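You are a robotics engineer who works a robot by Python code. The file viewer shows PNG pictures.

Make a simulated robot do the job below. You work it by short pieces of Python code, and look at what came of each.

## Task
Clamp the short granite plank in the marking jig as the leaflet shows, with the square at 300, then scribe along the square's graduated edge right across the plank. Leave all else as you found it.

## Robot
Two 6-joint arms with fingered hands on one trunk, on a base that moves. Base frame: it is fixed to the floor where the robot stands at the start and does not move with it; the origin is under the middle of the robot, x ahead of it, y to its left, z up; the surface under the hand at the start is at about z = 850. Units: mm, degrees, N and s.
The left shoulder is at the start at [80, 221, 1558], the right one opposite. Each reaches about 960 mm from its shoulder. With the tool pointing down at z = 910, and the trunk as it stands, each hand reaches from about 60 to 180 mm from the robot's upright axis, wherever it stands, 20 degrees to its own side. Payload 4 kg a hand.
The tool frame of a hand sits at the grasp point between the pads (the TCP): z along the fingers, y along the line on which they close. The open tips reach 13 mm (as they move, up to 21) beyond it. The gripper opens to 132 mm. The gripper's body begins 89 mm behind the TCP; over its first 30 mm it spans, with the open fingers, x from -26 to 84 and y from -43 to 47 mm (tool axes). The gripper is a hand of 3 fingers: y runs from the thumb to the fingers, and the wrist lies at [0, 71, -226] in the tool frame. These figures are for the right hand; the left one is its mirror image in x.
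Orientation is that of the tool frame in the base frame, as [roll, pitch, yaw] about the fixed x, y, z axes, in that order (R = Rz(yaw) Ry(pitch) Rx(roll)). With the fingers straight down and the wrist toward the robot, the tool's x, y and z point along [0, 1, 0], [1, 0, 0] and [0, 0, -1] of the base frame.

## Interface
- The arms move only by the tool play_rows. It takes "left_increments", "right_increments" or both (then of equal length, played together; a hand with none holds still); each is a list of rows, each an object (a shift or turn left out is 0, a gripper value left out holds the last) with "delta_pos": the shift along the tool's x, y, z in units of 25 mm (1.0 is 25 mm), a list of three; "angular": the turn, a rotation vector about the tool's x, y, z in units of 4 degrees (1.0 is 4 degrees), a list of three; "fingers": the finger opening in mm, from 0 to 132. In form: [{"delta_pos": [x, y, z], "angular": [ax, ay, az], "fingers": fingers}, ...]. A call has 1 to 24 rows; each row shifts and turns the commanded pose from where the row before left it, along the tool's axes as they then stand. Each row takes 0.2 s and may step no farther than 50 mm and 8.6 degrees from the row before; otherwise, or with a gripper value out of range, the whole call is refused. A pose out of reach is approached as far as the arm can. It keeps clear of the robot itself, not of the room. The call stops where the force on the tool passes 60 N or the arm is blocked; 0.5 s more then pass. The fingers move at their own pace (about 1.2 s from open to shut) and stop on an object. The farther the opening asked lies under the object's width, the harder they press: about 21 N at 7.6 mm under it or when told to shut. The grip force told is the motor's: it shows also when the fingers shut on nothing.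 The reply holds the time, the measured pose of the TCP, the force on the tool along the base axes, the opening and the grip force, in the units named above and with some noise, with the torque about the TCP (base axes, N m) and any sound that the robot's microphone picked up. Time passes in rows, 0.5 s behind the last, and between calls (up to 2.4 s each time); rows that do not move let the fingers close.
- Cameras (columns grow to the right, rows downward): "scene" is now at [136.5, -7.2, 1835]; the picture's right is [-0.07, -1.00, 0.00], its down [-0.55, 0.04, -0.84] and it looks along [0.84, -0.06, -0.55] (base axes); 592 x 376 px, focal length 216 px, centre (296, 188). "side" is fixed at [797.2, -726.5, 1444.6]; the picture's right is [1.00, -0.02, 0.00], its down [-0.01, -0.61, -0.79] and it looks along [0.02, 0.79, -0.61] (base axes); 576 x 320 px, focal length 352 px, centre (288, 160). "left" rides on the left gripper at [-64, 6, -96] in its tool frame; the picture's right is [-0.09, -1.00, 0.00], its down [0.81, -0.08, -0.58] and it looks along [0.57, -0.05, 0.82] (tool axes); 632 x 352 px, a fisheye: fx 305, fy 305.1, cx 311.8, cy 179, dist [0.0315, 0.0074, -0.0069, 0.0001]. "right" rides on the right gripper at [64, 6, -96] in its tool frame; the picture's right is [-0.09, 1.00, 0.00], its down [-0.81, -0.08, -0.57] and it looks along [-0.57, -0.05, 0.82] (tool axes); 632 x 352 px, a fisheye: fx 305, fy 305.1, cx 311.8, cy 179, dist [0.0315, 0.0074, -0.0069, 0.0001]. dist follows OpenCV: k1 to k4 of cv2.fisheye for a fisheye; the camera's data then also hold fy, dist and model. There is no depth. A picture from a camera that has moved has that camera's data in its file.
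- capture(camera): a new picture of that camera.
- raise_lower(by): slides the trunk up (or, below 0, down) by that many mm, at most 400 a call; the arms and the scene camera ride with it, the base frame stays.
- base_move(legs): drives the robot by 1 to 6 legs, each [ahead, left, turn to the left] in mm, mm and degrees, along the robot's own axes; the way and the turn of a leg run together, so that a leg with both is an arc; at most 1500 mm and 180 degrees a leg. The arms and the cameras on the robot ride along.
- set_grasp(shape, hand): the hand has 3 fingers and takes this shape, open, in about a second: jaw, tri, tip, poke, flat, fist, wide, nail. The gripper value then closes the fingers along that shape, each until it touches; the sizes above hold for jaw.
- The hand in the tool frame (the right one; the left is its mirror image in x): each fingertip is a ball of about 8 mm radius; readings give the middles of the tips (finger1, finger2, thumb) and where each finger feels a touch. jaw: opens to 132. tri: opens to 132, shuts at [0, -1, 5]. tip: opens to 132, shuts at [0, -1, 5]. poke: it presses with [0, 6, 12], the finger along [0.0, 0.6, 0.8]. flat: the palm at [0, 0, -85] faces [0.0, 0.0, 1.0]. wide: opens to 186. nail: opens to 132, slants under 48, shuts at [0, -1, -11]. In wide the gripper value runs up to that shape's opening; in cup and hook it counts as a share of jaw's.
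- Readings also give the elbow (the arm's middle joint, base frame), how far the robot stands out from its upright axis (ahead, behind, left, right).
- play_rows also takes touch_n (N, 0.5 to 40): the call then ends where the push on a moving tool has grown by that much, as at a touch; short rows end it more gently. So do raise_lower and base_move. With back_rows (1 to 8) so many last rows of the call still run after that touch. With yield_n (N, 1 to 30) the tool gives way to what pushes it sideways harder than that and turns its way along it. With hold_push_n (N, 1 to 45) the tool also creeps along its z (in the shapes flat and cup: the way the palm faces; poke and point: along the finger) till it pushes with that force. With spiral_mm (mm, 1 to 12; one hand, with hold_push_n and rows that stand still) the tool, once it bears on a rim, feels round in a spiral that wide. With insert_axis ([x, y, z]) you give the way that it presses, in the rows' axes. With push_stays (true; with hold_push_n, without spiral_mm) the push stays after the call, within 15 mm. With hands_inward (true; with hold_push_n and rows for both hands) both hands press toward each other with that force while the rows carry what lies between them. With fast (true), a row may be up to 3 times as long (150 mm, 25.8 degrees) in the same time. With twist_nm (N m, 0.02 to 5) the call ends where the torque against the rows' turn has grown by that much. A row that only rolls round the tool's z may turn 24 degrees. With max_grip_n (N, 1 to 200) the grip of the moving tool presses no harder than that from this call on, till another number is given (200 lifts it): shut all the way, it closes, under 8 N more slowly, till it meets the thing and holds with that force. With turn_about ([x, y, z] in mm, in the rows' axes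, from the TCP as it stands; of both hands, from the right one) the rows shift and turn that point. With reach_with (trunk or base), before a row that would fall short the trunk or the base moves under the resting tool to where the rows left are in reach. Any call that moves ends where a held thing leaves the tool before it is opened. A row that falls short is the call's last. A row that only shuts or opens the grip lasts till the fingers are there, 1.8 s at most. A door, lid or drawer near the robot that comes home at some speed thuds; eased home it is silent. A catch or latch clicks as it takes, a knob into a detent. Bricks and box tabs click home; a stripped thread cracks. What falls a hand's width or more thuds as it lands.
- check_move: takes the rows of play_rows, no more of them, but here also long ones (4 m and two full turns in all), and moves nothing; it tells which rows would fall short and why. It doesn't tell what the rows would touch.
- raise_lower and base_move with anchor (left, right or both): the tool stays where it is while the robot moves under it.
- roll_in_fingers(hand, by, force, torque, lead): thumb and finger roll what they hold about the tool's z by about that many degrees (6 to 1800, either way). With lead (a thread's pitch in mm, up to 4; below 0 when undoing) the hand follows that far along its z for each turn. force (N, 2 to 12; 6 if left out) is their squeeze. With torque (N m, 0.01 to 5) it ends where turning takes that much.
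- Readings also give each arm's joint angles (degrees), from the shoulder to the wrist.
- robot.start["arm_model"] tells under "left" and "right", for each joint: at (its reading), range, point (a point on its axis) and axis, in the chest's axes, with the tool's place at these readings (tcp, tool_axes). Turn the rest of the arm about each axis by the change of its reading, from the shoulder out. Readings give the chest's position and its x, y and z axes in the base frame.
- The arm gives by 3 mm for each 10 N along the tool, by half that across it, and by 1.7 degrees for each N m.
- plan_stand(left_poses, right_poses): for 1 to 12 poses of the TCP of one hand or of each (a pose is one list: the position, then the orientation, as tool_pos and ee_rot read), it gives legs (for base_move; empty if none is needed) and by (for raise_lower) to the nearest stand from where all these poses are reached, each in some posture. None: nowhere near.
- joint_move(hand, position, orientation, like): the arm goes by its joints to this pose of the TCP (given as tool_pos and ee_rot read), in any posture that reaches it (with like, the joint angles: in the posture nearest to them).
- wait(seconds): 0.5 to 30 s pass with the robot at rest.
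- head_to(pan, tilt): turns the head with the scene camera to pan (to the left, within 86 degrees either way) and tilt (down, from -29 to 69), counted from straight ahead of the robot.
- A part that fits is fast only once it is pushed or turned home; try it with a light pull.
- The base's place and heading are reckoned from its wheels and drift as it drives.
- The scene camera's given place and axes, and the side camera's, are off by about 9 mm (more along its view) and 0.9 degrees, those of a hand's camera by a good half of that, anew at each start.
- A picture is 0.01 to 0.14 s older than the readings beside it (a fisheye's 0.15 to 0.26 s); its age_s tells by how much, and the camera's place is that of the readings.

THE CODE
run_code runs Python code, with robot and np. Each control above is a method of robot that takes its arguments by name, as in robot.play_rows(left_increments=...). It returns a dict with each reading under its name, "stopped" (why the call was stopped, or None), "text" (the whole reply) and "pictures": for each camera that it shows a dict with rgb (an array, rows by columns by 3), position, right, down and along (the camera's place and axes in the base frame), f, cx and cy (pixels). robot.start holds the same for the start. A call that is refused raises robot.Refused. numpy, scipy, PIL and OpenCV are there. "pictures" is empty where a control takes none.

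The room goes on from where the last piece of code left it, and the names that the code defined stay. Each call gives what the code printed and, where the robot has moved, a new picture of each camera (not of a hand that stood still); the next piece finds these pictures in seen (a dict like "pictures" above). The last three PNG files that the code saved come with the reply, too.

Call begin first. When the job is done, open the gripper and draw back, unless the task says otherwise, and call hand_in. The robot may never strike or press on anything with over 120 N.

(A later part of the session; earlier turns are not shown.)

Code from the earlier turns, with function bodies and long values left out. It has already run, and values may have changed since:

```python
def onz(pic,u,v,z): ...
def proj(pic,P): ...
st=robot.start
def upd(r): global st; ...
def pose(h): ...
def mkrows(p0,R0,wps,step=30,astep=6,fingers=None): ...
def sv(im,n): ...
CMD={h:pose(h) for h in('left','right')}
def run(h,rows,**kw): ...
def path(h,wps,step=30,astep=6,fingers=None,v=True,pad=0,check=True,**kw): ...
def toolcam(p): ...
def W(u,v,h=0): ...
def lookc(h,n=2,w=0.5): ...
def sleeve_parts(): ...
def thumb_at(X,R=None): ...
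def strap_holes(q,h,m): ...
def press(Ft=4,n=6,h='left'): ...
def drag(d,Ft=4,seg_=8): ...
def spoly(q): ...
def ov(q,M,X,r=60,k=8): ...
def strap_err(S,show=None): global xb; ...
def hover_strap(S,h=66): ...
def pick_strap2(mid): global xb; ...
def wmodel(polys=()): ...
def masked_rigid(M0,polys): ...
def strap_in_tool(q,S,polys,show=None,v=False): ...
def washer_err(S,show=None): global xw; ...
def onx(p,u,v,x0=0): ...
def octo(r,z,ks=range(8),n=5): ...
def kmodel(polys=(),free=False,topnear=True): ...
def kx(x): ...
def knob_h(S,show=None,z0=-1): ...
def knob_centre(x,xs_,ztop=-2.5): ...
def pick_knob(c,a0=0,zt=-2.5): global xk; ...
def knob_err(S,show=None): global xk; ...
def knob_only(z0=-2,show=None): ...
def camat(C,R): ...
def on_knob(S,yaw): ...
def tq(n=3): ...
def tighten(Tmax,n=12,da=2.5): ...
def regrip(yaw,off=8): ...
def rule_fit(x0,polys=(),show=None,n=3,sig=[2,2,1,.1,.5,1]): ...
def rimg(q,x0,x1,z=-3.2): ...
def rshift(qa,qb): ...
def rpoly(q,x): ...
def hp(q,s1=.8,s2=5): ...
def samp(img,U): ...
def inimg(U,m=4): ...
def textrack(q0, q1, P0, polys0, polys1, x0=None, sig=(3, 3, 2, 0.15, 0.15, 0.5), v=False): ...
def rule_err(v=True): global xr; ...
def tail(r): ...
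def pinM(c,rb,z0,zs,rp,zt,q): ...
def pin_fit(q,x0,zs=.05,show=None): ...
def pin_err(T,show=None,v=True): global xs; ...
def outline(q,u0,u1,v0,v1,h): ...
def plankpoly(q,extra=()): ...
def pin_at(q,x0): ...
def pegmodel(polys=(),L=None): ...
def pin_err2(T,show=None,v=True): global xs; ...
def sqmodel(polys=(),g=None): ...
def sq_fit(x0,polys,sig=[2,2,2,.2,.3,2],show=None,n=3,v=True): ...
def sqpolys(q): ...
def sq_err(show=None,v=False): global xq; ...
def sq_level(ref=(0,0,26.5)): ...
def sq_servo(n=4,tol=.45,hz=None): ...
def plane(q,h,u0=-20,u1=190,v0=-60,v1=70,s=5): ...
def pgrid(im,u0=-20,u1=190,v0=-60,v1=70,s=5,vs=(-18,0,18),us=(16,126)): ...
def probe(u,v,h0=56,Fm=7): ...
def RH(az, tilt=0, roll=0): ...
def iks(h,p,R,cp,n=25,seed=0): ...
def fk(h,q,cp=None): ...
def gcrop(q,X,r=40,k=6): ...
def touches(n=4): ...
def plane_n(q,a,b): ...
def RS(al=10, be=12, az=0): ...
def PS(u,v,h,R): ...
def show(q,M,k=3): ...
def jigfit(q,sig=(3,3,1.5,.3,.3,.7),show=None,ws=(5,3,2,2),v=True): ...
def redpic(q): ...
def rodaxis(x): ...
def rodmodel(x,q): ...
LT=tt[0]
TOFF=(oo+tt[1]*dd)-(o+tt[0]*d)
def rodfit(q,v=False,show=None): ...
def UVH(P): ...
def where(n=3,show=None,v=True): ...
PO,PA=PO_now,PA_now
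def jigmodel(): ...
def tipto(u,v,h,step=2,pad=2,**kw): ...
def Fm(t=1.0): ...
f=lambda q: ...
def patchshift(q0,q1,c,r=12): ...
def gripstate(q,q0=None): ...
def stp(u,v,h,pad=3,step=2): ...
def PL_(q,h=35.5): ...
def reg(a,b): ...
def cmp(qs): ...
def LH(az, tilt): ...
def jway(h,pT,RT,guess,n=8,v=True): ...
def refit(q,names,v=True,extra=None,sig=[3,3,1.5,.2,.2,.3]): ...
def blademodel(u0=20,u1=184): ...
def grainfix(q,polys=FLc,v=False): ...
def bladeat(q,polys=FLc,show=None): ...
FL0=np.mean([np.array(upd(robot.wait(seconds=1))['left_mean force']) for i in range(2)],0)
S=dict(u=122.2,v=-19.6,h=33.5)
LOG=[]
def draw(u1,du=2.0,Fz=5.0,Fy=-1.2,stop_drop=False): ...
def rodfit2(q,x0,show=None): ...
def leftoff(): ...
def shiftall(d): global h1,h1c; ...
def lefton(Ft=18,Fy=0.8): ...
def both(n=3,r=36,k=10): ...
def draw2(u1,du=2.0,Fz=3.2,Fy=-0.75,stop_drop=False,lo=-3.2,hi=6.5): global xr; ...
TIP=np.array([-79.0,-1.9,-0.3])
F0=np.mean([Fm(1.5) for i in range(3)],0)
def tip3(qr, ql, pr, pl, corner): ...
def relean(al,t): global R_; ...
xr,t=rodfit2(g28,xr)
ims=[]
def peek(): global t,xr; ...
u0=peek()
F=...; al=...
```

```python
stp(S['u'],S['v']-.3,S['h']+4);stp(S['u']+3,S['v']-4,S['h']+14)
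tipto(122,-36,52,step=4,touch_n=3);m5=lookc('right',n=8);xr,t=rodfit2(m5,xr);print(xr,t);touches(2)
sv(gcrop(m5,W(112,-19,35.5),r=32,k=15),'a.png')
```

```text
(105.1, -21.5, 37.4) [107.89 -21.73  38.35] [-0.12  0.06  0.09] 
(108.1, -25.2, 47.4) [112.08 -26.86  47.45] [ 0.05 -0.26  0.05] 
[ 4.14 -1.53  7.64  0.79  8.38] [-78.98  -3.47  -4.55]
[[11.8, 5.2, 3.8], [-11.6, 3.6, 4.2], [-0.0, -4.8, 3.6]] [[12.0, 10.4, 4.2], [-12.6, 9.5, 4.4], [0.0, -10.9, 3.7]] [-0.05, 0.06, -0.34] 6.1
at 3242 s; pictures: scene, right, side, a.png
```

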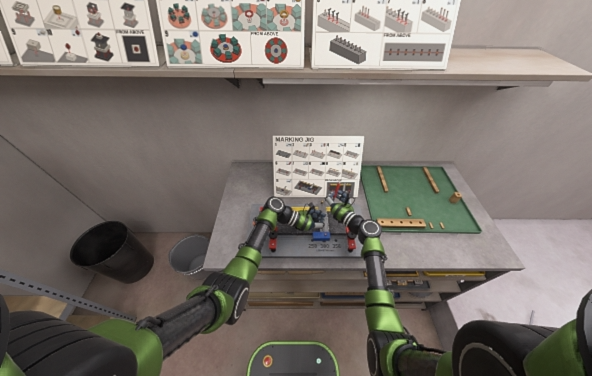

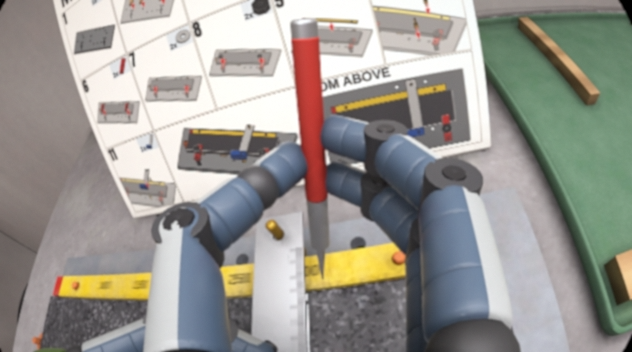

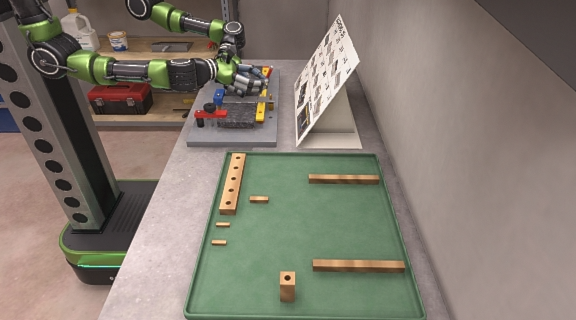

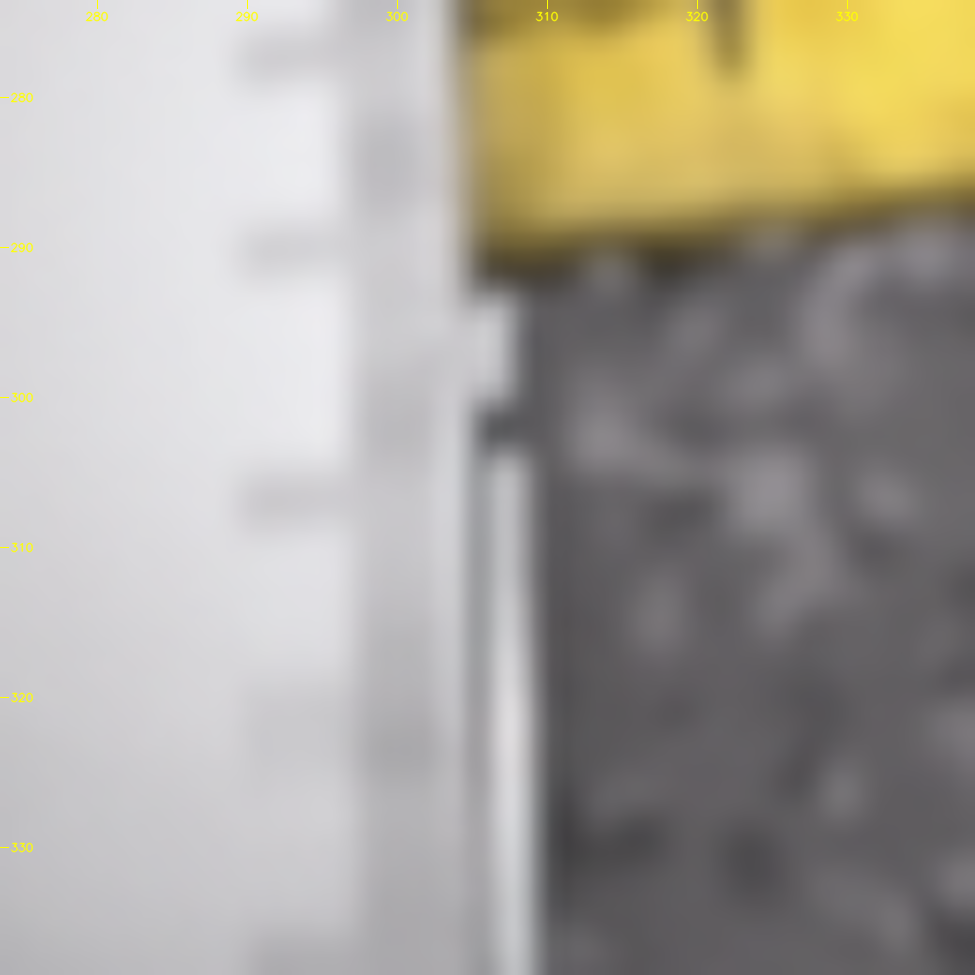

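```python
R_=RS(17,11)
tipto(124,-27,46,step=4,touch_n=3);tipto(120.3,-21.9,38.5,step=1.5,pad=3)
F0=np.mean([Fm(1.5) for i in range(2)],0);print(F0)
g29,h29=both();xr,t=rodfit2(g29,xr)
```

```text
[-0.08 -0.01 -0.51]
blade near 0.79 far 0.67 cc 0.97 dpose [3.88 4.53 2.47]
{'f1': (1.5, 0.0), 'f2': (0.0, -0.25), 'th': (-0.75, 1.5), 'cap': (0.0, -5.25), 'ring': (-0.25, 2.75)}
[ 4.08 -1.59  7.83  0.84  9.02] [-78.91  -3.59  -5.29] [0.11 0.18 0.09] [-0.01 -0.28 17.05]
at 3250 s; pictures: scene, right, side, a.png
```

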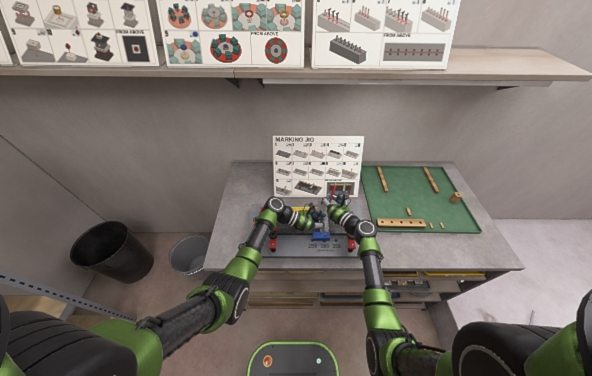

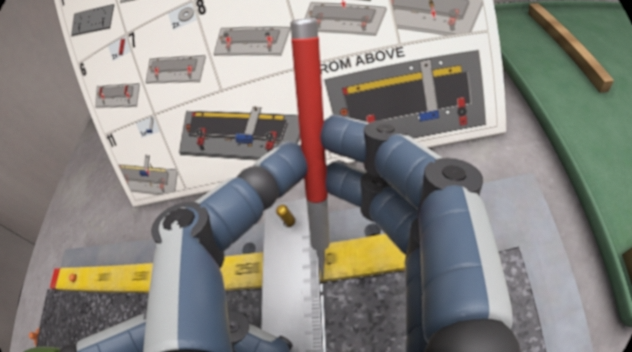

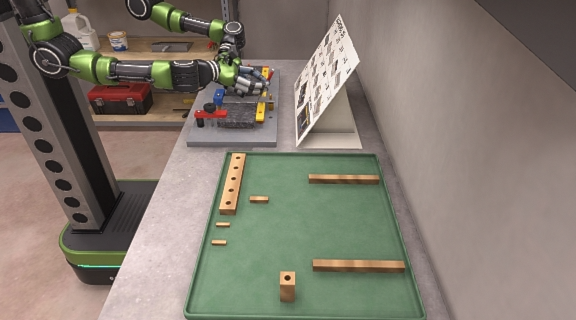

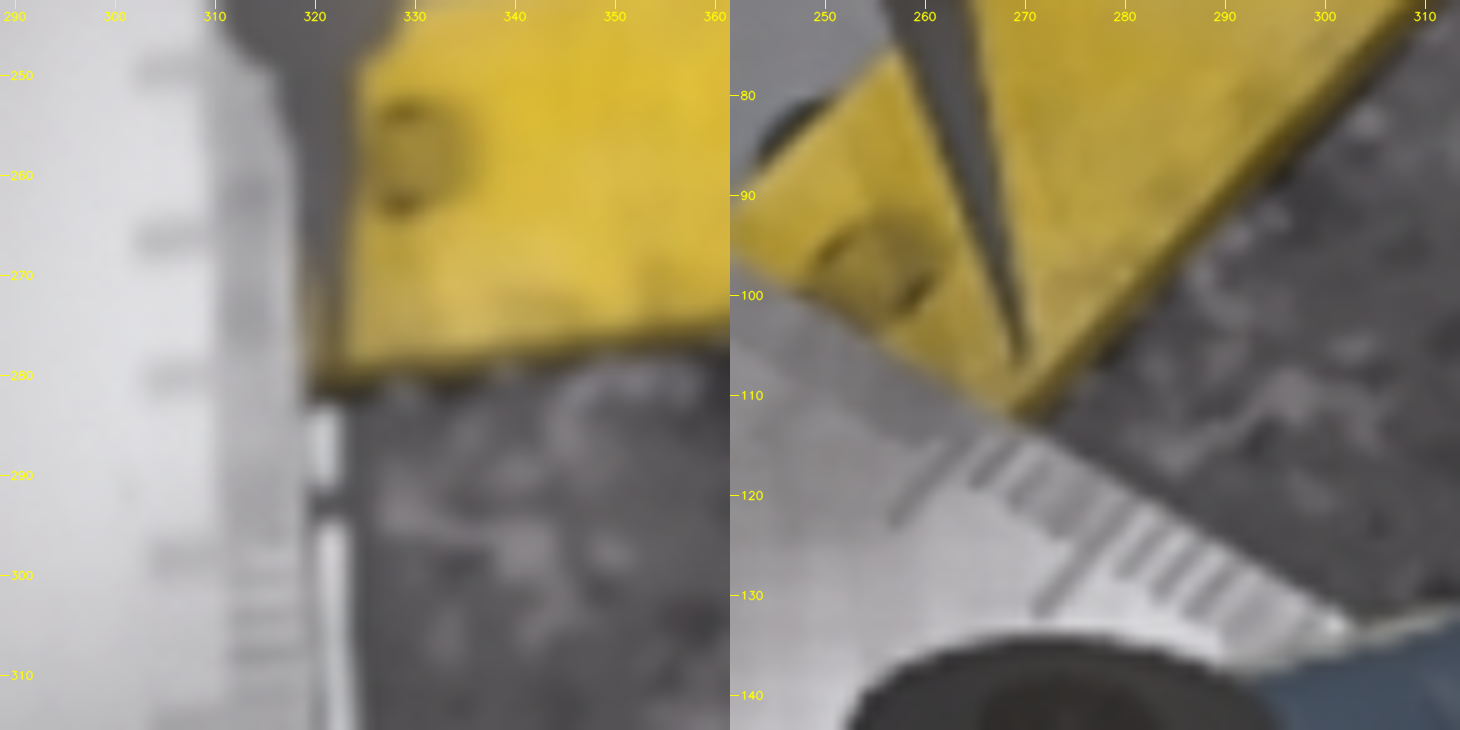

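```python
import inspect
print(S,TIP,F0)
print(pose('right'),pose('left'))
```

```text
{'u': 105.09734970499085, 'v': -21.16284110580108, 'h': 33.37203659778129} [-79.   -1.9  -0.3] [-0.08 -0.01 -0.51]
(array([744.9, 279.8, 982. ]), array([[ 0.34, -0.02,  0.94],
       [-0.19, -0.98,  0.05],
       [ 0.92, -0.19, -0.33]])) (array([668.8, 321.9, 929.3]), array([[-0.26,  0.86,  0.43],
       [ 0.45,  0.5 , -0.74],
       [-0.85,  0.  , -0.52]]))
at 3250 s; pictures: none, as the robot has not moved
```

```python
q,qc=both()
for h in (36.5,35.5,34.7,34.0,33.4):
    F=stp(119.8,-21.3,h)
    if F[2]>1.0:break
q,qc=both()
```

```text
blade near 0.81 far 0.68 cc 0.97 dpose [3.89 4.51 2.38]
{'f1': (1.5, 0.0), 'f2': (0.0, -0.25), 'th': (-1.0, 1.5), 'cap': (-0.25, -5.0), 'ring': (-0.25, 2.75)}
[ 4.05 -1.58  7.89  0.83  9.18] [-78.9   -3.58  -5.44] [-0.12 -0.08  0.03] [ 0.26  0.16 17.03]
(119.8, -21.3, 36.5) [122.93 -21.48  35.53] [-0.18 -0.34 -0.15] 
(119.8, -21.3, 35.5) [123.23 -21.58  35.13] [ 0.11  0.19 -0.1 ] 
(119.8, -21.3, 34.7) [123.14 -21.98  34.93] [ 0.36 -0.03  0.22] 
(119.8, -21.3, 34.0) [123.14 -21.88  34.93] [-0.11  0.17 -0.05] 
(119.8, -21.3, 33.4) [123.54 -21.97  32.23] [ 0.05  0.44 -0.28] 
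blade near 0.72 far 0.44 cc 0.78 dpose [3.97 4.39 2.55]
{'f1': (1.5, 0.0), 'f2': (0.25, -0.25), 'th': (-0.75, 1.5), 'cap': (-0.25, -5.0), 'ring': (0.0, 2.75)}
[ 4.05 -1.54  7.88  0.64  8.9 ] [-78.96  -3.26  -5.06] [ 0.34 -0.26  0.09] [ 0.29  0.12 17.44]
at 3256 s; pictures: scene, right, side, a.png
```

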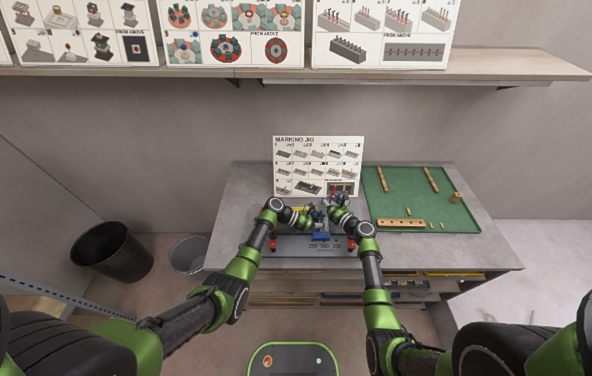

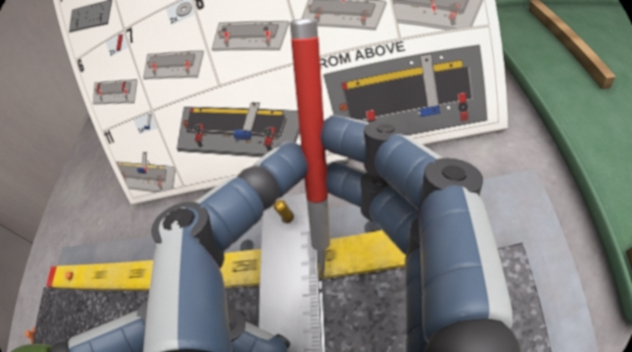

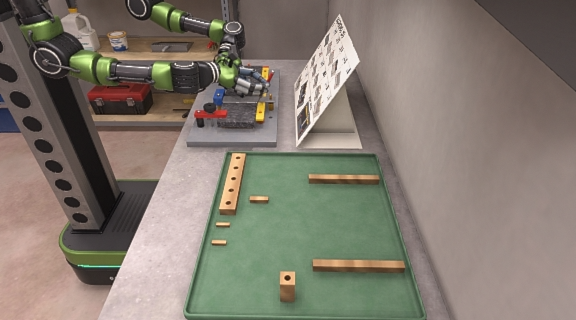

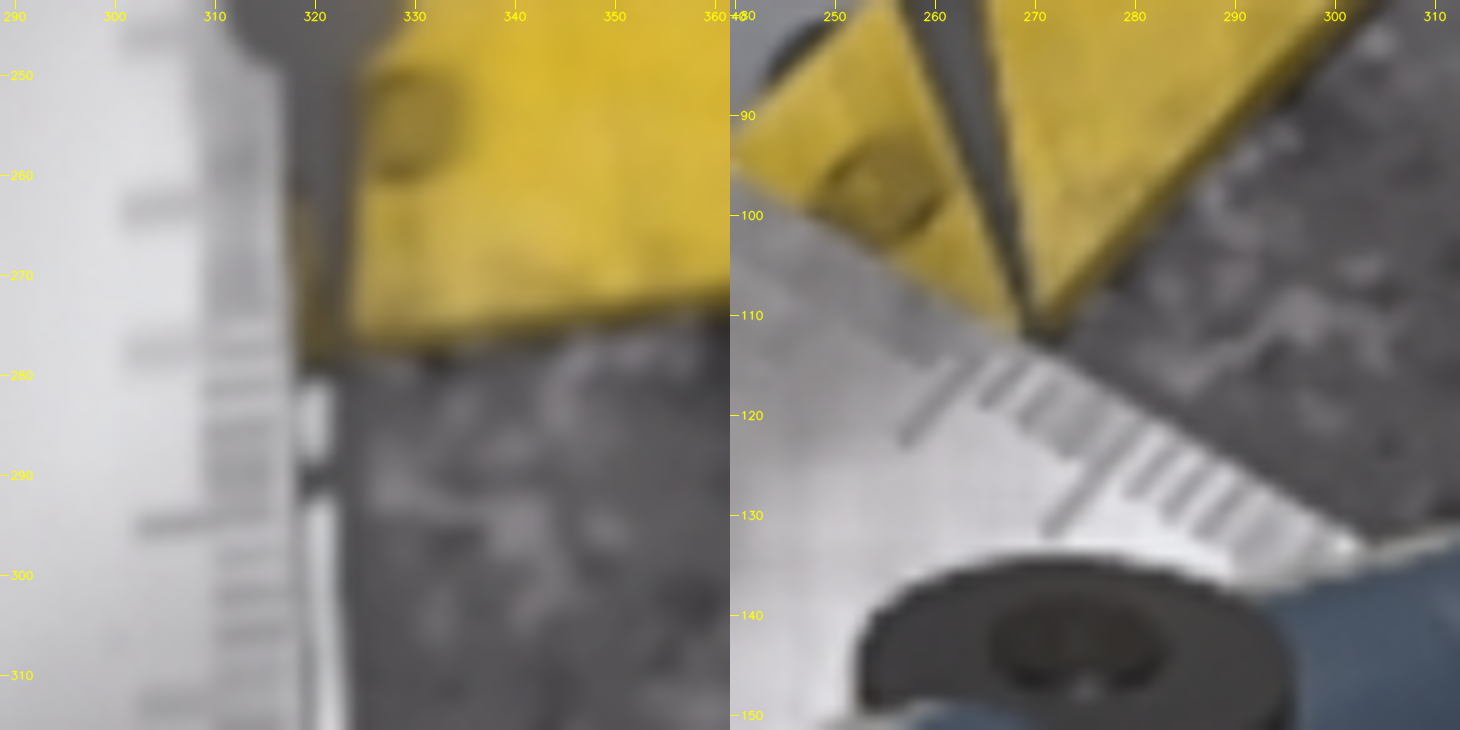

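```python
for h in (33.4,32.9,32.4,31.9):
    F=stp(118.8,-21.2,h)
    if F[2]>1.0:break
q,qc=both()
```

```text
(118.8, -21.2, 33.4) [123.34 -22.08  32.13] [ 0.39  0.05 -0.11] 
(118.8, -21.2, 32.9) [121.26 -22.91  32.73] [0.16 0.05 0.07] 
(118.8, -21.2, 32.4) [121.68 -22.42  33.08] [ 0.2  -0.24  0.08] 
(118.8, -21.2, 31.9) [121.68 -22.32  33.08] [ 0.06 -0.18 -0.18] 
blade near 0.75 far 0.23 cc 0.78 dpose [4.05 4.3  2.54]
{'f1': (1.75, 0.0), 'f2': (0.25, -0.25), 'th': (-0.75, 1.5), 'cap': (-0.75, -4.5), 'ring': (0.0, 2.25)}
[ 3.98 -1.54  7.94  0.57  7.75] [-79.28  -3.16  -3.37] [ 0.66  0.09 -0.02] [ 0.46 -0.01 17.34]
at 3261 s; pictures: scene, side, a.png
```

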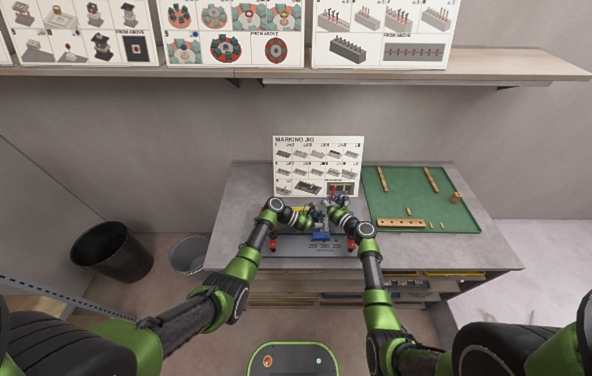

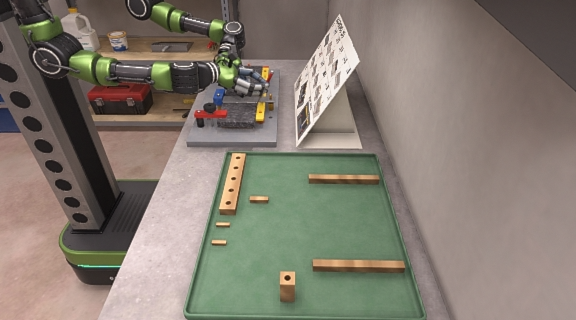

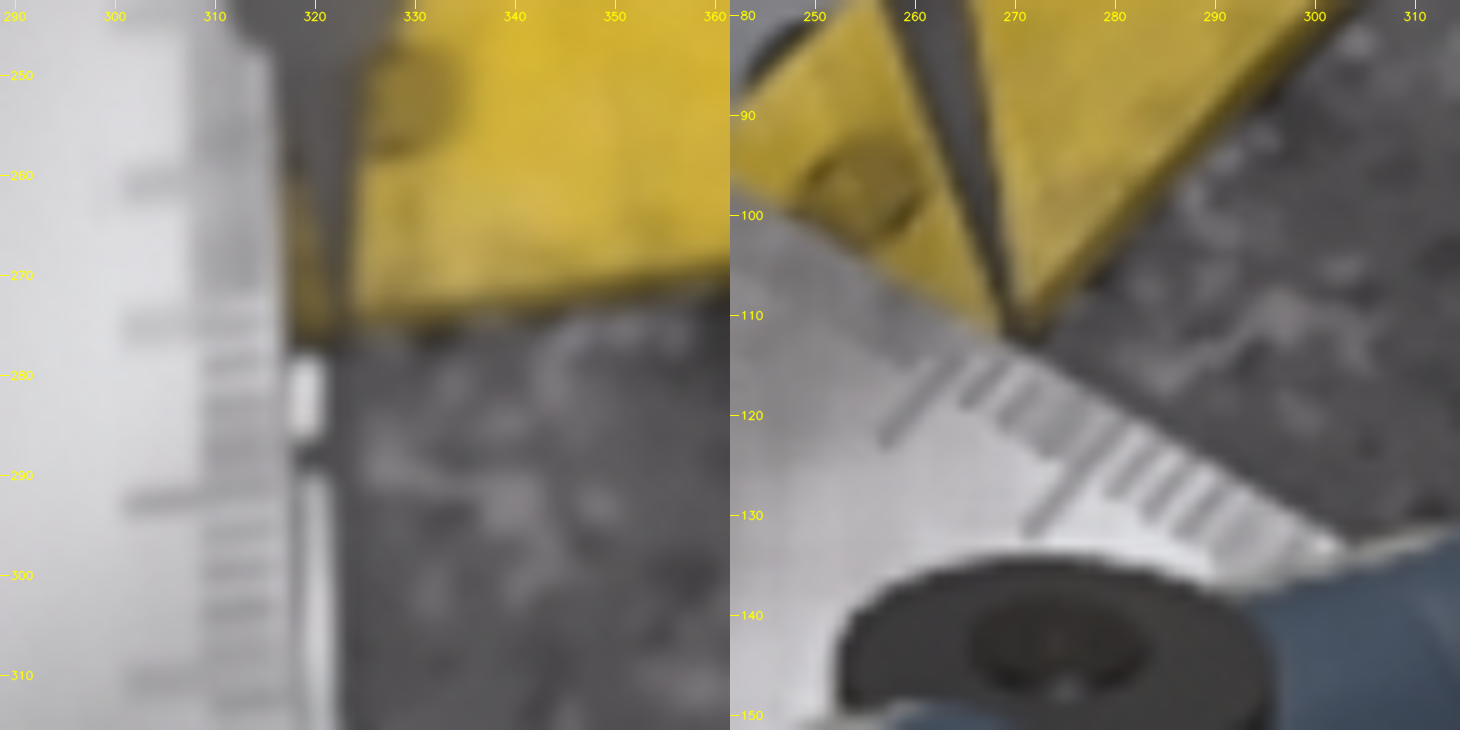

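```python
F=stp(119.3,-21.2,35)
F=stp(119.3,-21.2,38)
F=stp(118.0,-20.9,38)
for h in (36.5,35.5,34.7,34.0,33.4,32.9):
    F=stp(118.0,-20.9,h)
    if F[2]>1.0:break
q,qc=both()
```

```text
(119.3, -21.2, 35) [122.76 -23.29  34.23] [-0.3   0.12  0.08] 
(119.3, -21.2, 38) [122.35 -22.39  37.03] [-0.01  0.23  0.  ] 
(118.0, -20.9, 38) [120.82 -20.92  36.33] [0.18 0.03 0.11] 
(118.0, -20.9, 36.5) [120.15 -22.63  35.33] [0.4  0.12 0.37] 
(118.0, -20.9, 35.5) [121.64 -22.11  34.33] [-0.06 -0.15 -0.11] 
(118.0, -20.9, 34.7) [121.64 -22.11  34.33] [ 0.2  -0.16  0.2 ] 
(118.0, -20.9, 34.0) [121.84 -21.8   32.63] [0.23 0.2  0.43] 
(118.0, -20.9, 33.4) [121.09 -22.83  32.48] [ 0.57 -0.06  1.27] 
blade near 0.76 far 0.32 cc 0.78 dpose [4.05 4.28 2.39]
{'f1': (1.75, 0.0), 'f2': (0.25, -0.25), 'th': (-0.75, 1.5), 'cap': (0.25, -6.0), 'ring': (0.0, 2.75)}
[ 4.25 -1.48  7.88  0.91 10.33] [-78.42  -3.58  -7.07] [0.84 0.06 1.84] [-0.07 -0.12 17.24]
at 3270 s; pictures: scene, side, a.png
```

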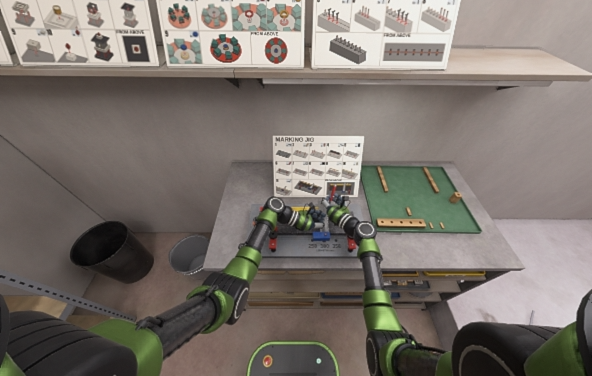

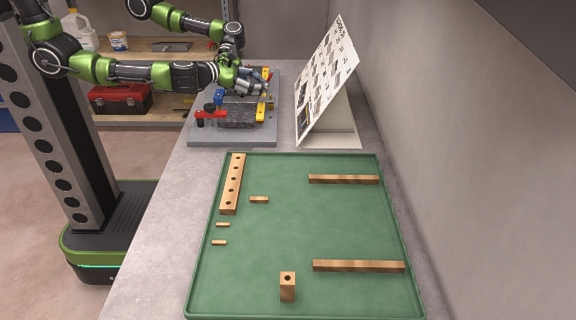

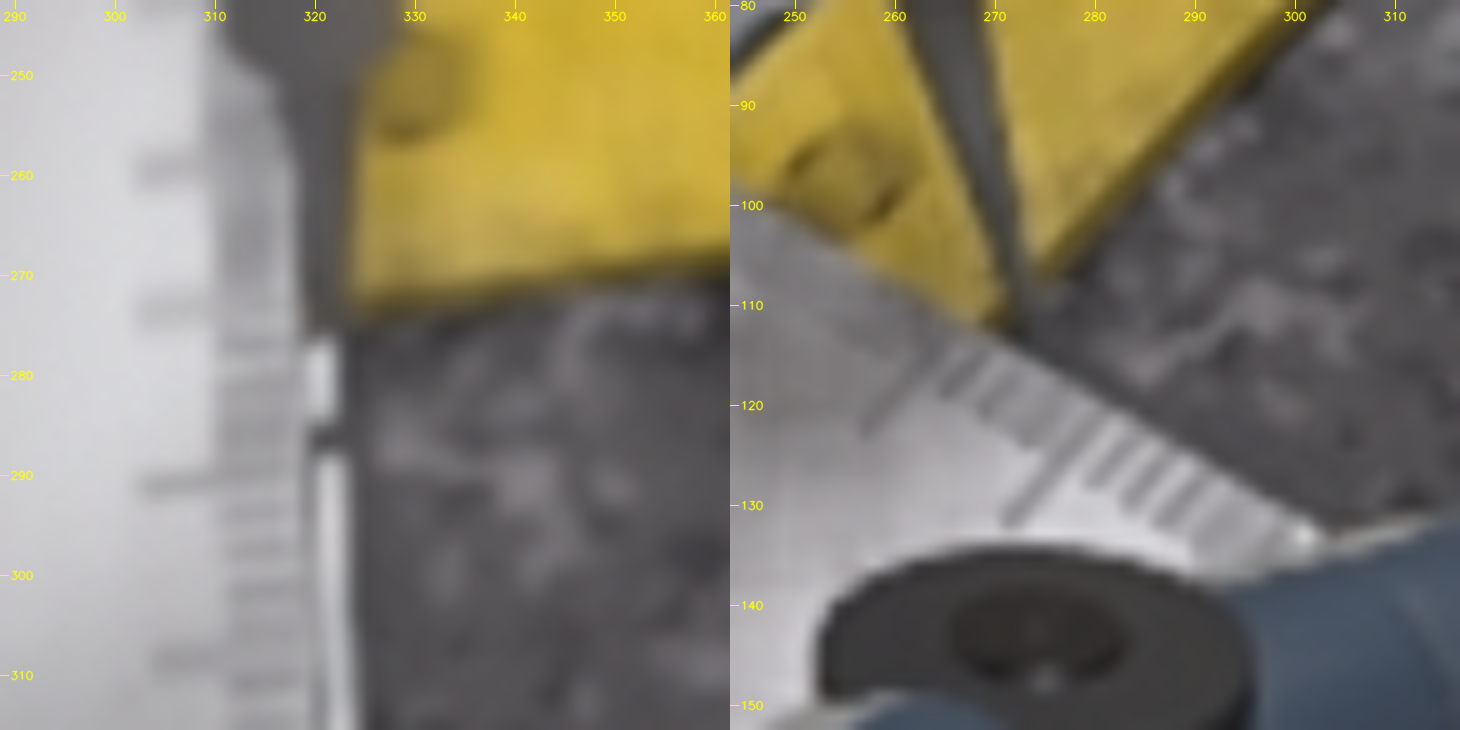

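```python
F=stp(117.0,-20.7,32.6)
q=lookc('right',n=1);print(rodfit2(q,xr))
if F[2]<3: F=stp(116.4,-20.6,32.0)
q=lookc('right',n=1);x_,t_=rodfit2(q,xr);print(x_,t_)
if 2.3<F[2]<6 and x_[4]<13:
    h=31.9 if F[2]<4 else 32.3
    F=stp(104,-20.5,h,step=1.4)
q,qc=both()
```

```text
(117.0, -20.7, 32.6) [118.43 -21.56  31.23] [1.02 0.09 1.68] 
(array([ 4.42, -1.4 ,  7.71,  0.93, 11.89]), array([-77.83,  -3.51,  -9.4 ]))
(116.4, -20.6, 32.0) [118.43 -21.36  31.13] [0.77 0.06 1.86] 
[ 4.4  -1.38  7.71  0.97 12.25] [-77.75  -3.57  -9.89]
blade near 0.95 far 0.79 cc 0.68 dpose [3.97 4.88 2.83]
{'f1': (1.75, 0.0), 'f2': (0.25, -0.5), 'th': (-0.75, 1.5), 'cap': (0.5, -6.5), 'ring': (0.25, 3.5)}
[ 4.41 -1.38  7.57  0.98 11.85] [-77.85  -3.56  -9.48] [0.28 0.07 1.3 ] [ 0.44 -0.35 16.9 ]
at 3273 s; pictures: scene, side, a.png
```

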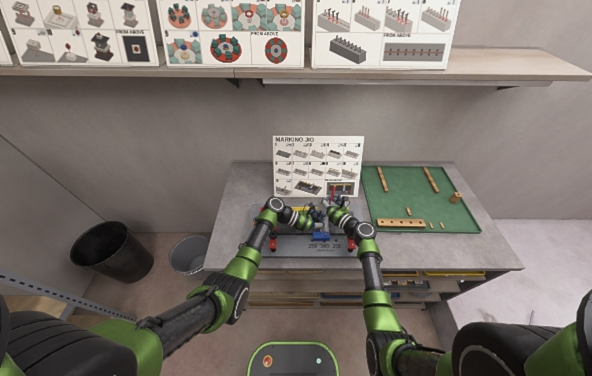

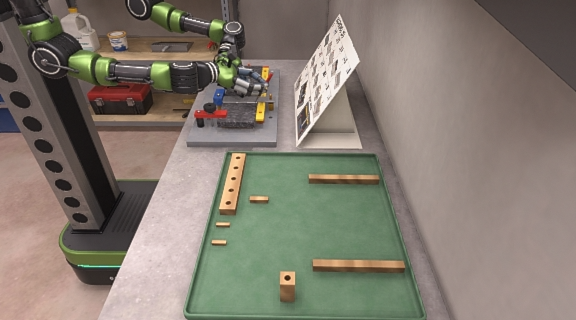

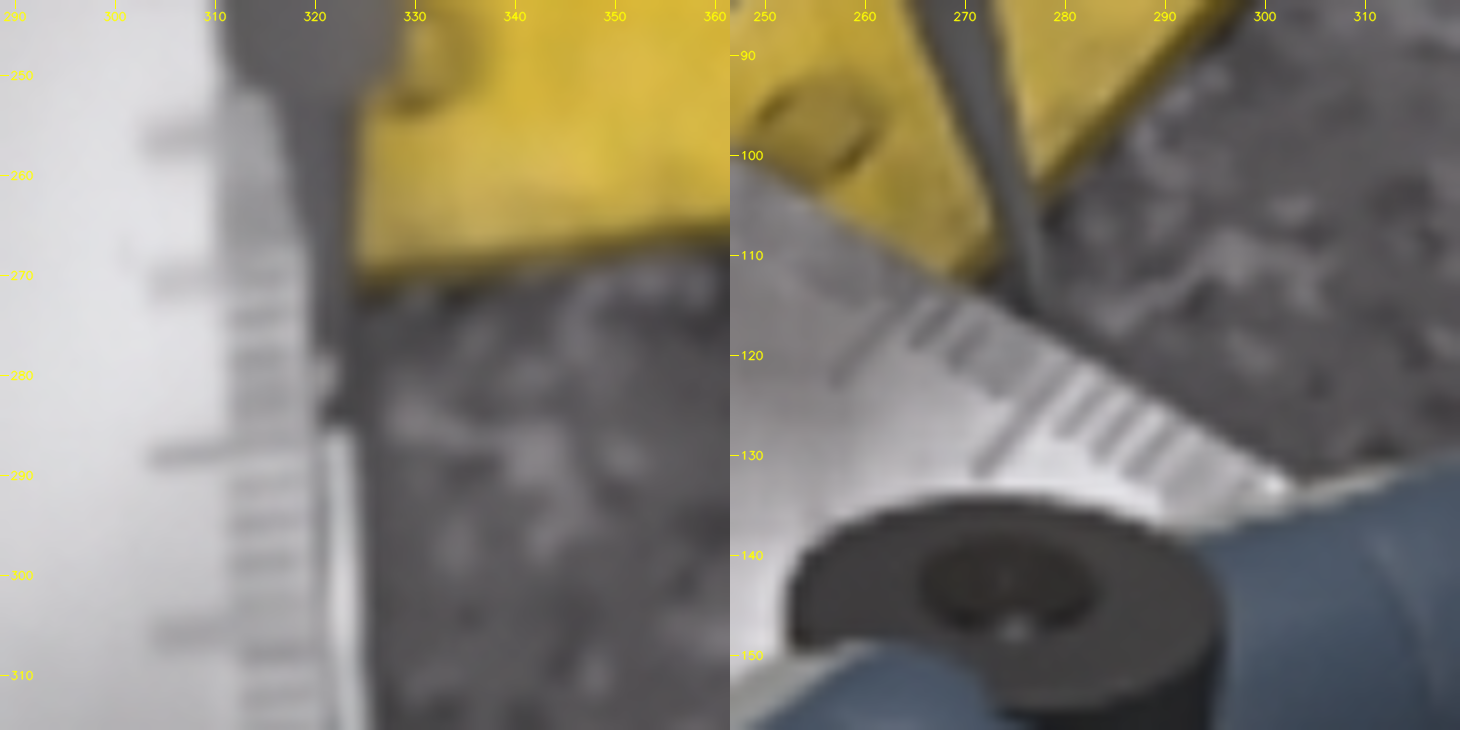

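```python
F=stp(117,-21.2,38)
q=lookc('right',n=2);xr,t=rodfit2(q,xr);print(xr,t)
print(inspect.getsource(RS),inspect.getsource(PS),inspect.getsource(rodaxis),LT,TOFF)
o,d=rodaxis(xr);print('rod dir (down)',pose('right')[1]@d, 'tip',UVH(pose('right')[0]+pose('right')[1]@t))
for be in (11,7,4,1):print(be,RS(17,be)@d)
print(np.array(LOG)[-30:])
```

```text
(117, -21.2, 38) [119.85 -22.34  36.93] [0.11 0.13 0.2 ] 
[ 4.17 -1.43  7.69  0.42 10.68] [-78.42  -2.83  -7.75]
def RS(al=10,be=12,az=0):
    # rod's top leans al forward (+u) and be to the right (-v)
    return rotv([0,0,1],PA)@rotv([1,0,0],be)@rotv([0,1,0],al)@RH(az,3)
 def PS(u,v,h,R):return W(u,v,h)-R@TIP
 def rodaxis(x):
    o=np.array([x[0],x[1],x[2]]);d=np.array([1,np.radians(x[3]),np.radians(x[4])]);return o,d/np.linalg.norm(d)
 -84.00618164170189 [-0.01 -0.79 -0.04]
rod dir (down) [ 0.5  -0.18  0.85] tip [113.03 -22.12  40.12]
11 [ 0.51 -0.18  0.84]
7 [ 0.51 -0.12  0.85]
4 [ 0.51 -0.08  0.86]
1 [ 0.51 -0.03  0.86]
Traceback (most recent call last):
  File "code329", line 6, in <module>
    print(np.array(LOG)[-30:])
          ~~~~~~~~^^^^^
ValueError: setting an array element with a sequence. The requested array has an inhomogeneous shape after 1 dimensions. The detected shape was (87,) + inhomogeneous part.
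at 3275 s; pictures: scene, right, side
```

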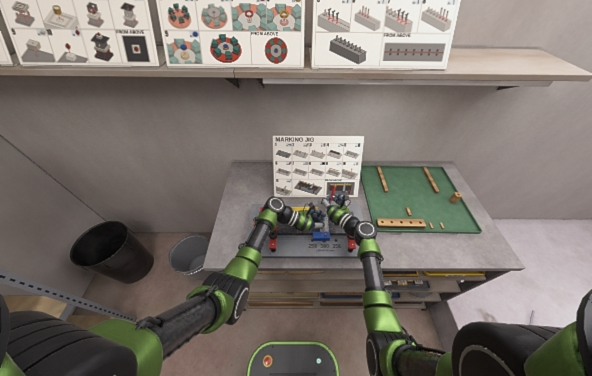

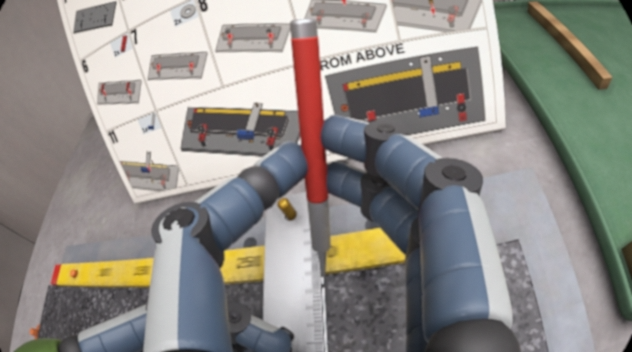

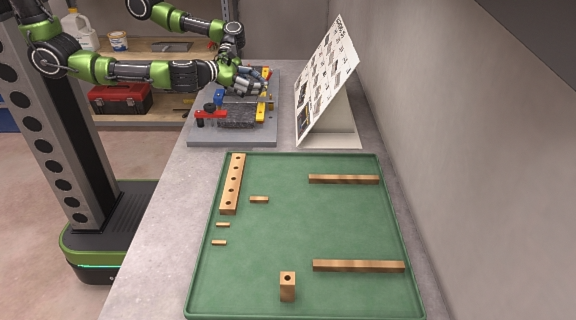

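```python
R_=RS(10,11)
path('right',[(PS(118.5,-21.2,39,R_),R_)],step=2,astep=1,pad=3,v=False,check=False)
upd(robot.wait(seconds=.5));print(st['right_mean force'],F0,np.array(st['left_mean force'])-FL0)
for h in (37.5,36.5,35.7,35,34.3,33.7,33.1):
    F=stp(119.0,-20.9,h)
    if F[2]>1.0:break
q,qc=both()
```

```text
[0.28, -0.48, -0.57] [-0.08 -0.01 -0.51] [ 0.21  0.07 17.3 ]
(119.0, -20.9, 37.5) [121.44 -21.07  36.67] [-0.15 -0.15 -0.1 ] 
(119.0, -20.9, 36.5) [120.17 -22.69  35.07] [-0.02  0.01  0.28] 
(119.0, -20.9, 35.7) [121.26 -22.47  35.07] [ 0.14  0.25 -0.02] 
(119.0, -20.9, 35) [121.67 -22.97  33.57] [-0.1   0.07 -0.17] 
(119.0, -20.9, 34.3) [121.67 -22.97  33.67] [ 0.34  0.1  -0.17] 
(119.0, -20.9, 33.7) [121.67 -22.87  32.17] [0.12 0.16 0.29] 
(119.0, -20.9, 33.1) [122.07 -22.96  31.97] [-0.14  0.    0.86] 
blade near 0.72 far 0.18 cc 0.50 dpose [3.99 4.1  2.26]
{'f1': (1.5, 0.0), 'f2': (0.0, -0.25), 'th': (-1.0, 0.5), 'cap': (-0.75, -6.0), 'ring': (0.0, 3.5)}
[ 4.33 -1.38  7.55  0.57 11.17] [-78.13  -2.99  -8.56] [ 0.48 -0.25  0.84] [ 0.42  0.35 17.67]
at 3286 s; pictures: scene, right, side, a.png
```

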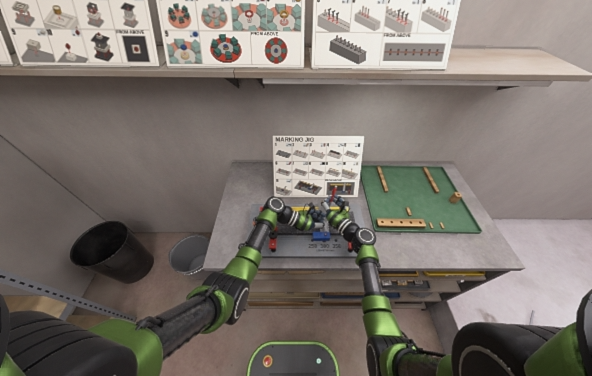

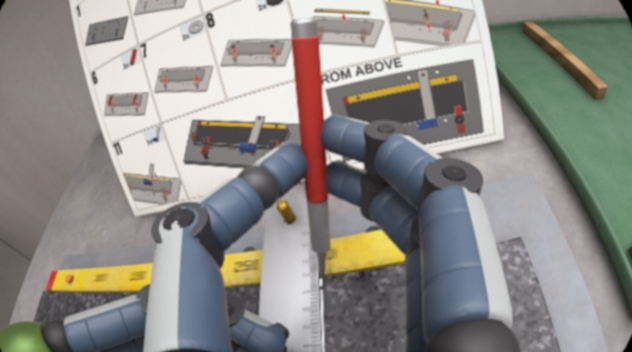

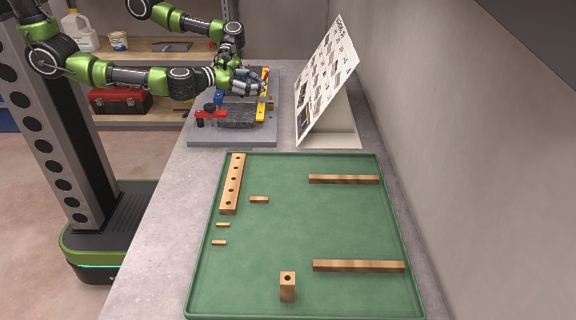

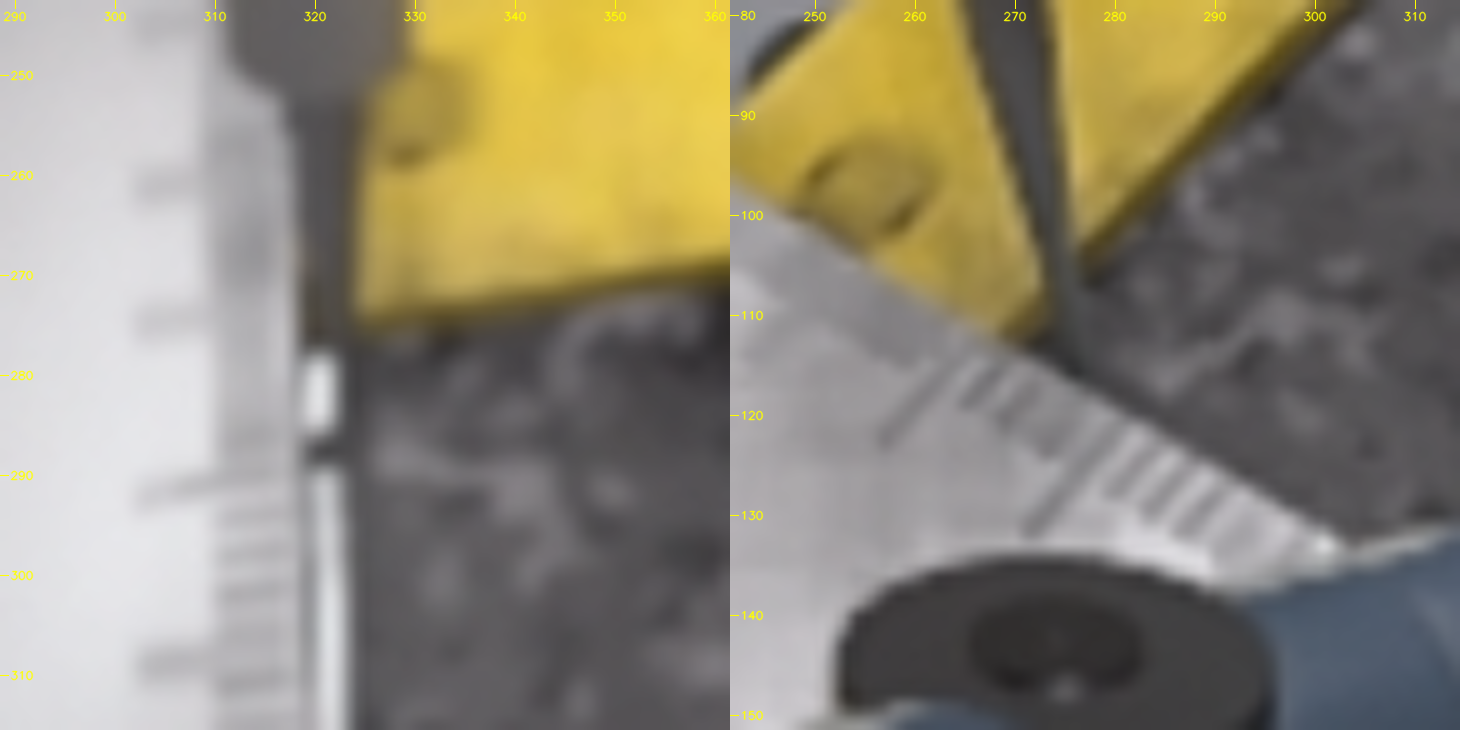

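```python
for u,h in ((118.7,32.4),(118.4,31.8),(118.1,31.2),(117.8,30.7)):
    F=stp(u,-20.5,h)
    q=lookc('right',n=1);x_,t_=rodfit2(q,xr);print(x_)
    if F[2]>3.3 or x_[4]>13:break
S.update(u=u,v=-20.5,h=h)
q,qc=both()
```

```text
(118.7, -20.5, 32.4) [121.2  -23.33  33.02] [ 1.22 -0.85  2.75] 
[ 4.55 -1.36  7.51  0.44 11.82]
(118.4, -20.5, 31.8) [121.61 -23.62  32.52] [ 1.31 -0.44  3.45] 
[ 4.66 -1.37  7.49  0.91 12.79]
blade near 0.69 far -0.11 cc 0.41 dpose [4.1  3.87 2.23]
{'f1': (1.75, 0.0), 'f2': (0.0, -0.5), 'th': (-1.0, 0.5), 'cap': (0.25, -7.25), 'ring': (0.25, 3.25)}
[ 4.68 -1.36  7.41  0.94 12.5 ] [-77.4   -3.5  -10.53] [ 1.18 -0.77  3.71] [ 0.74  0.31 17.13]
at 3290 s; pictures: scene, side, a.png
```

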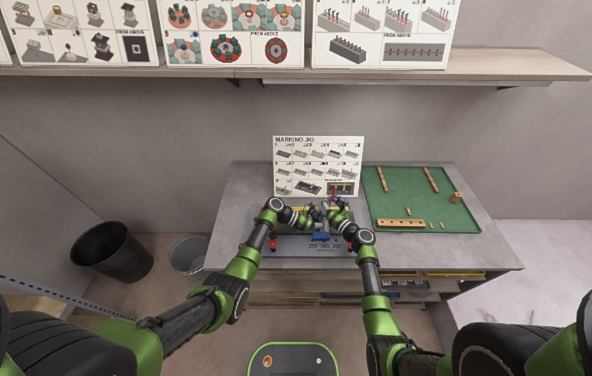

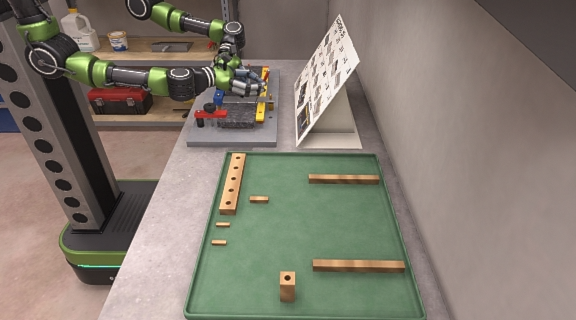

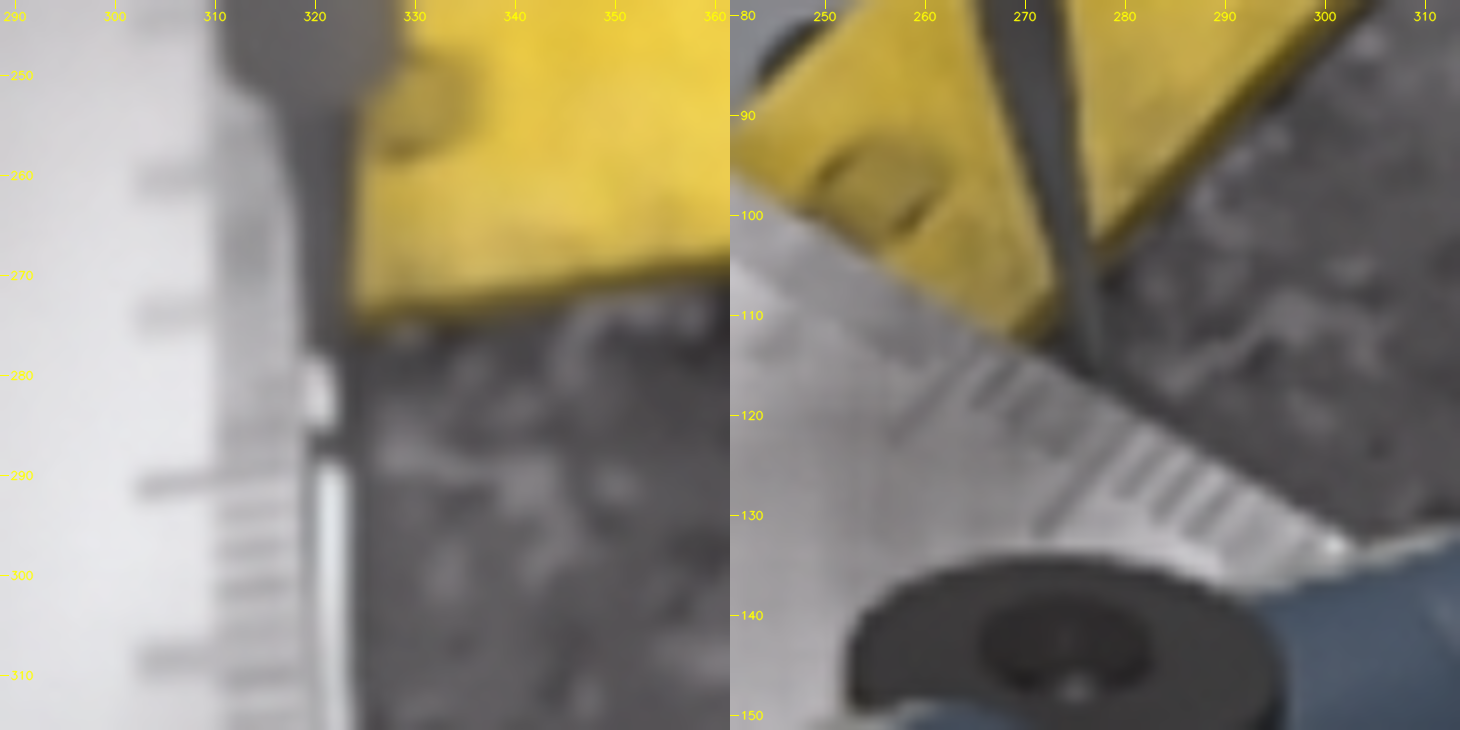

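```python
F=stp(105.5,-20.5,31.7,step=1.4)
q=lookc('right',n=1);x_,t_=rodfit2(q,xr);print(x_)
F=stp(105.5,-21.5,36)
F=stp(112,-28,46,step=3)
F=stp(122,-36,52,step=3)
q=lookc('right',n=4);xr,t=rodfit2(q,xr);print(xr,t)
sv(gcrop(q,W(112,-19,35.5),r=45,k=8),'a.png')
```

```text
(105.5, -20.5, 31.7) [107.   -23.09  30.07] [0.48 0.33 1.51] 
[ 4.64 -1.33  7.34  1.28 15.23]
(105.5, -21.5, 36) [107.02 -22.86  34.67] [0.17 0.23 0.32] 
(112, -28, 46) [113.94 -29.74  45.97] [0.32 0.16 0.24] 
(122, -36, 52) [123.07 -36.88  49.47] [-0.17 -0.21 -0.02] 
[ 4.53 -1.41  7.09 -0.06 13.84] [-77.14  -2.11 -12.68]
at 3298 s; pictures: scene, right, side, a.png
```

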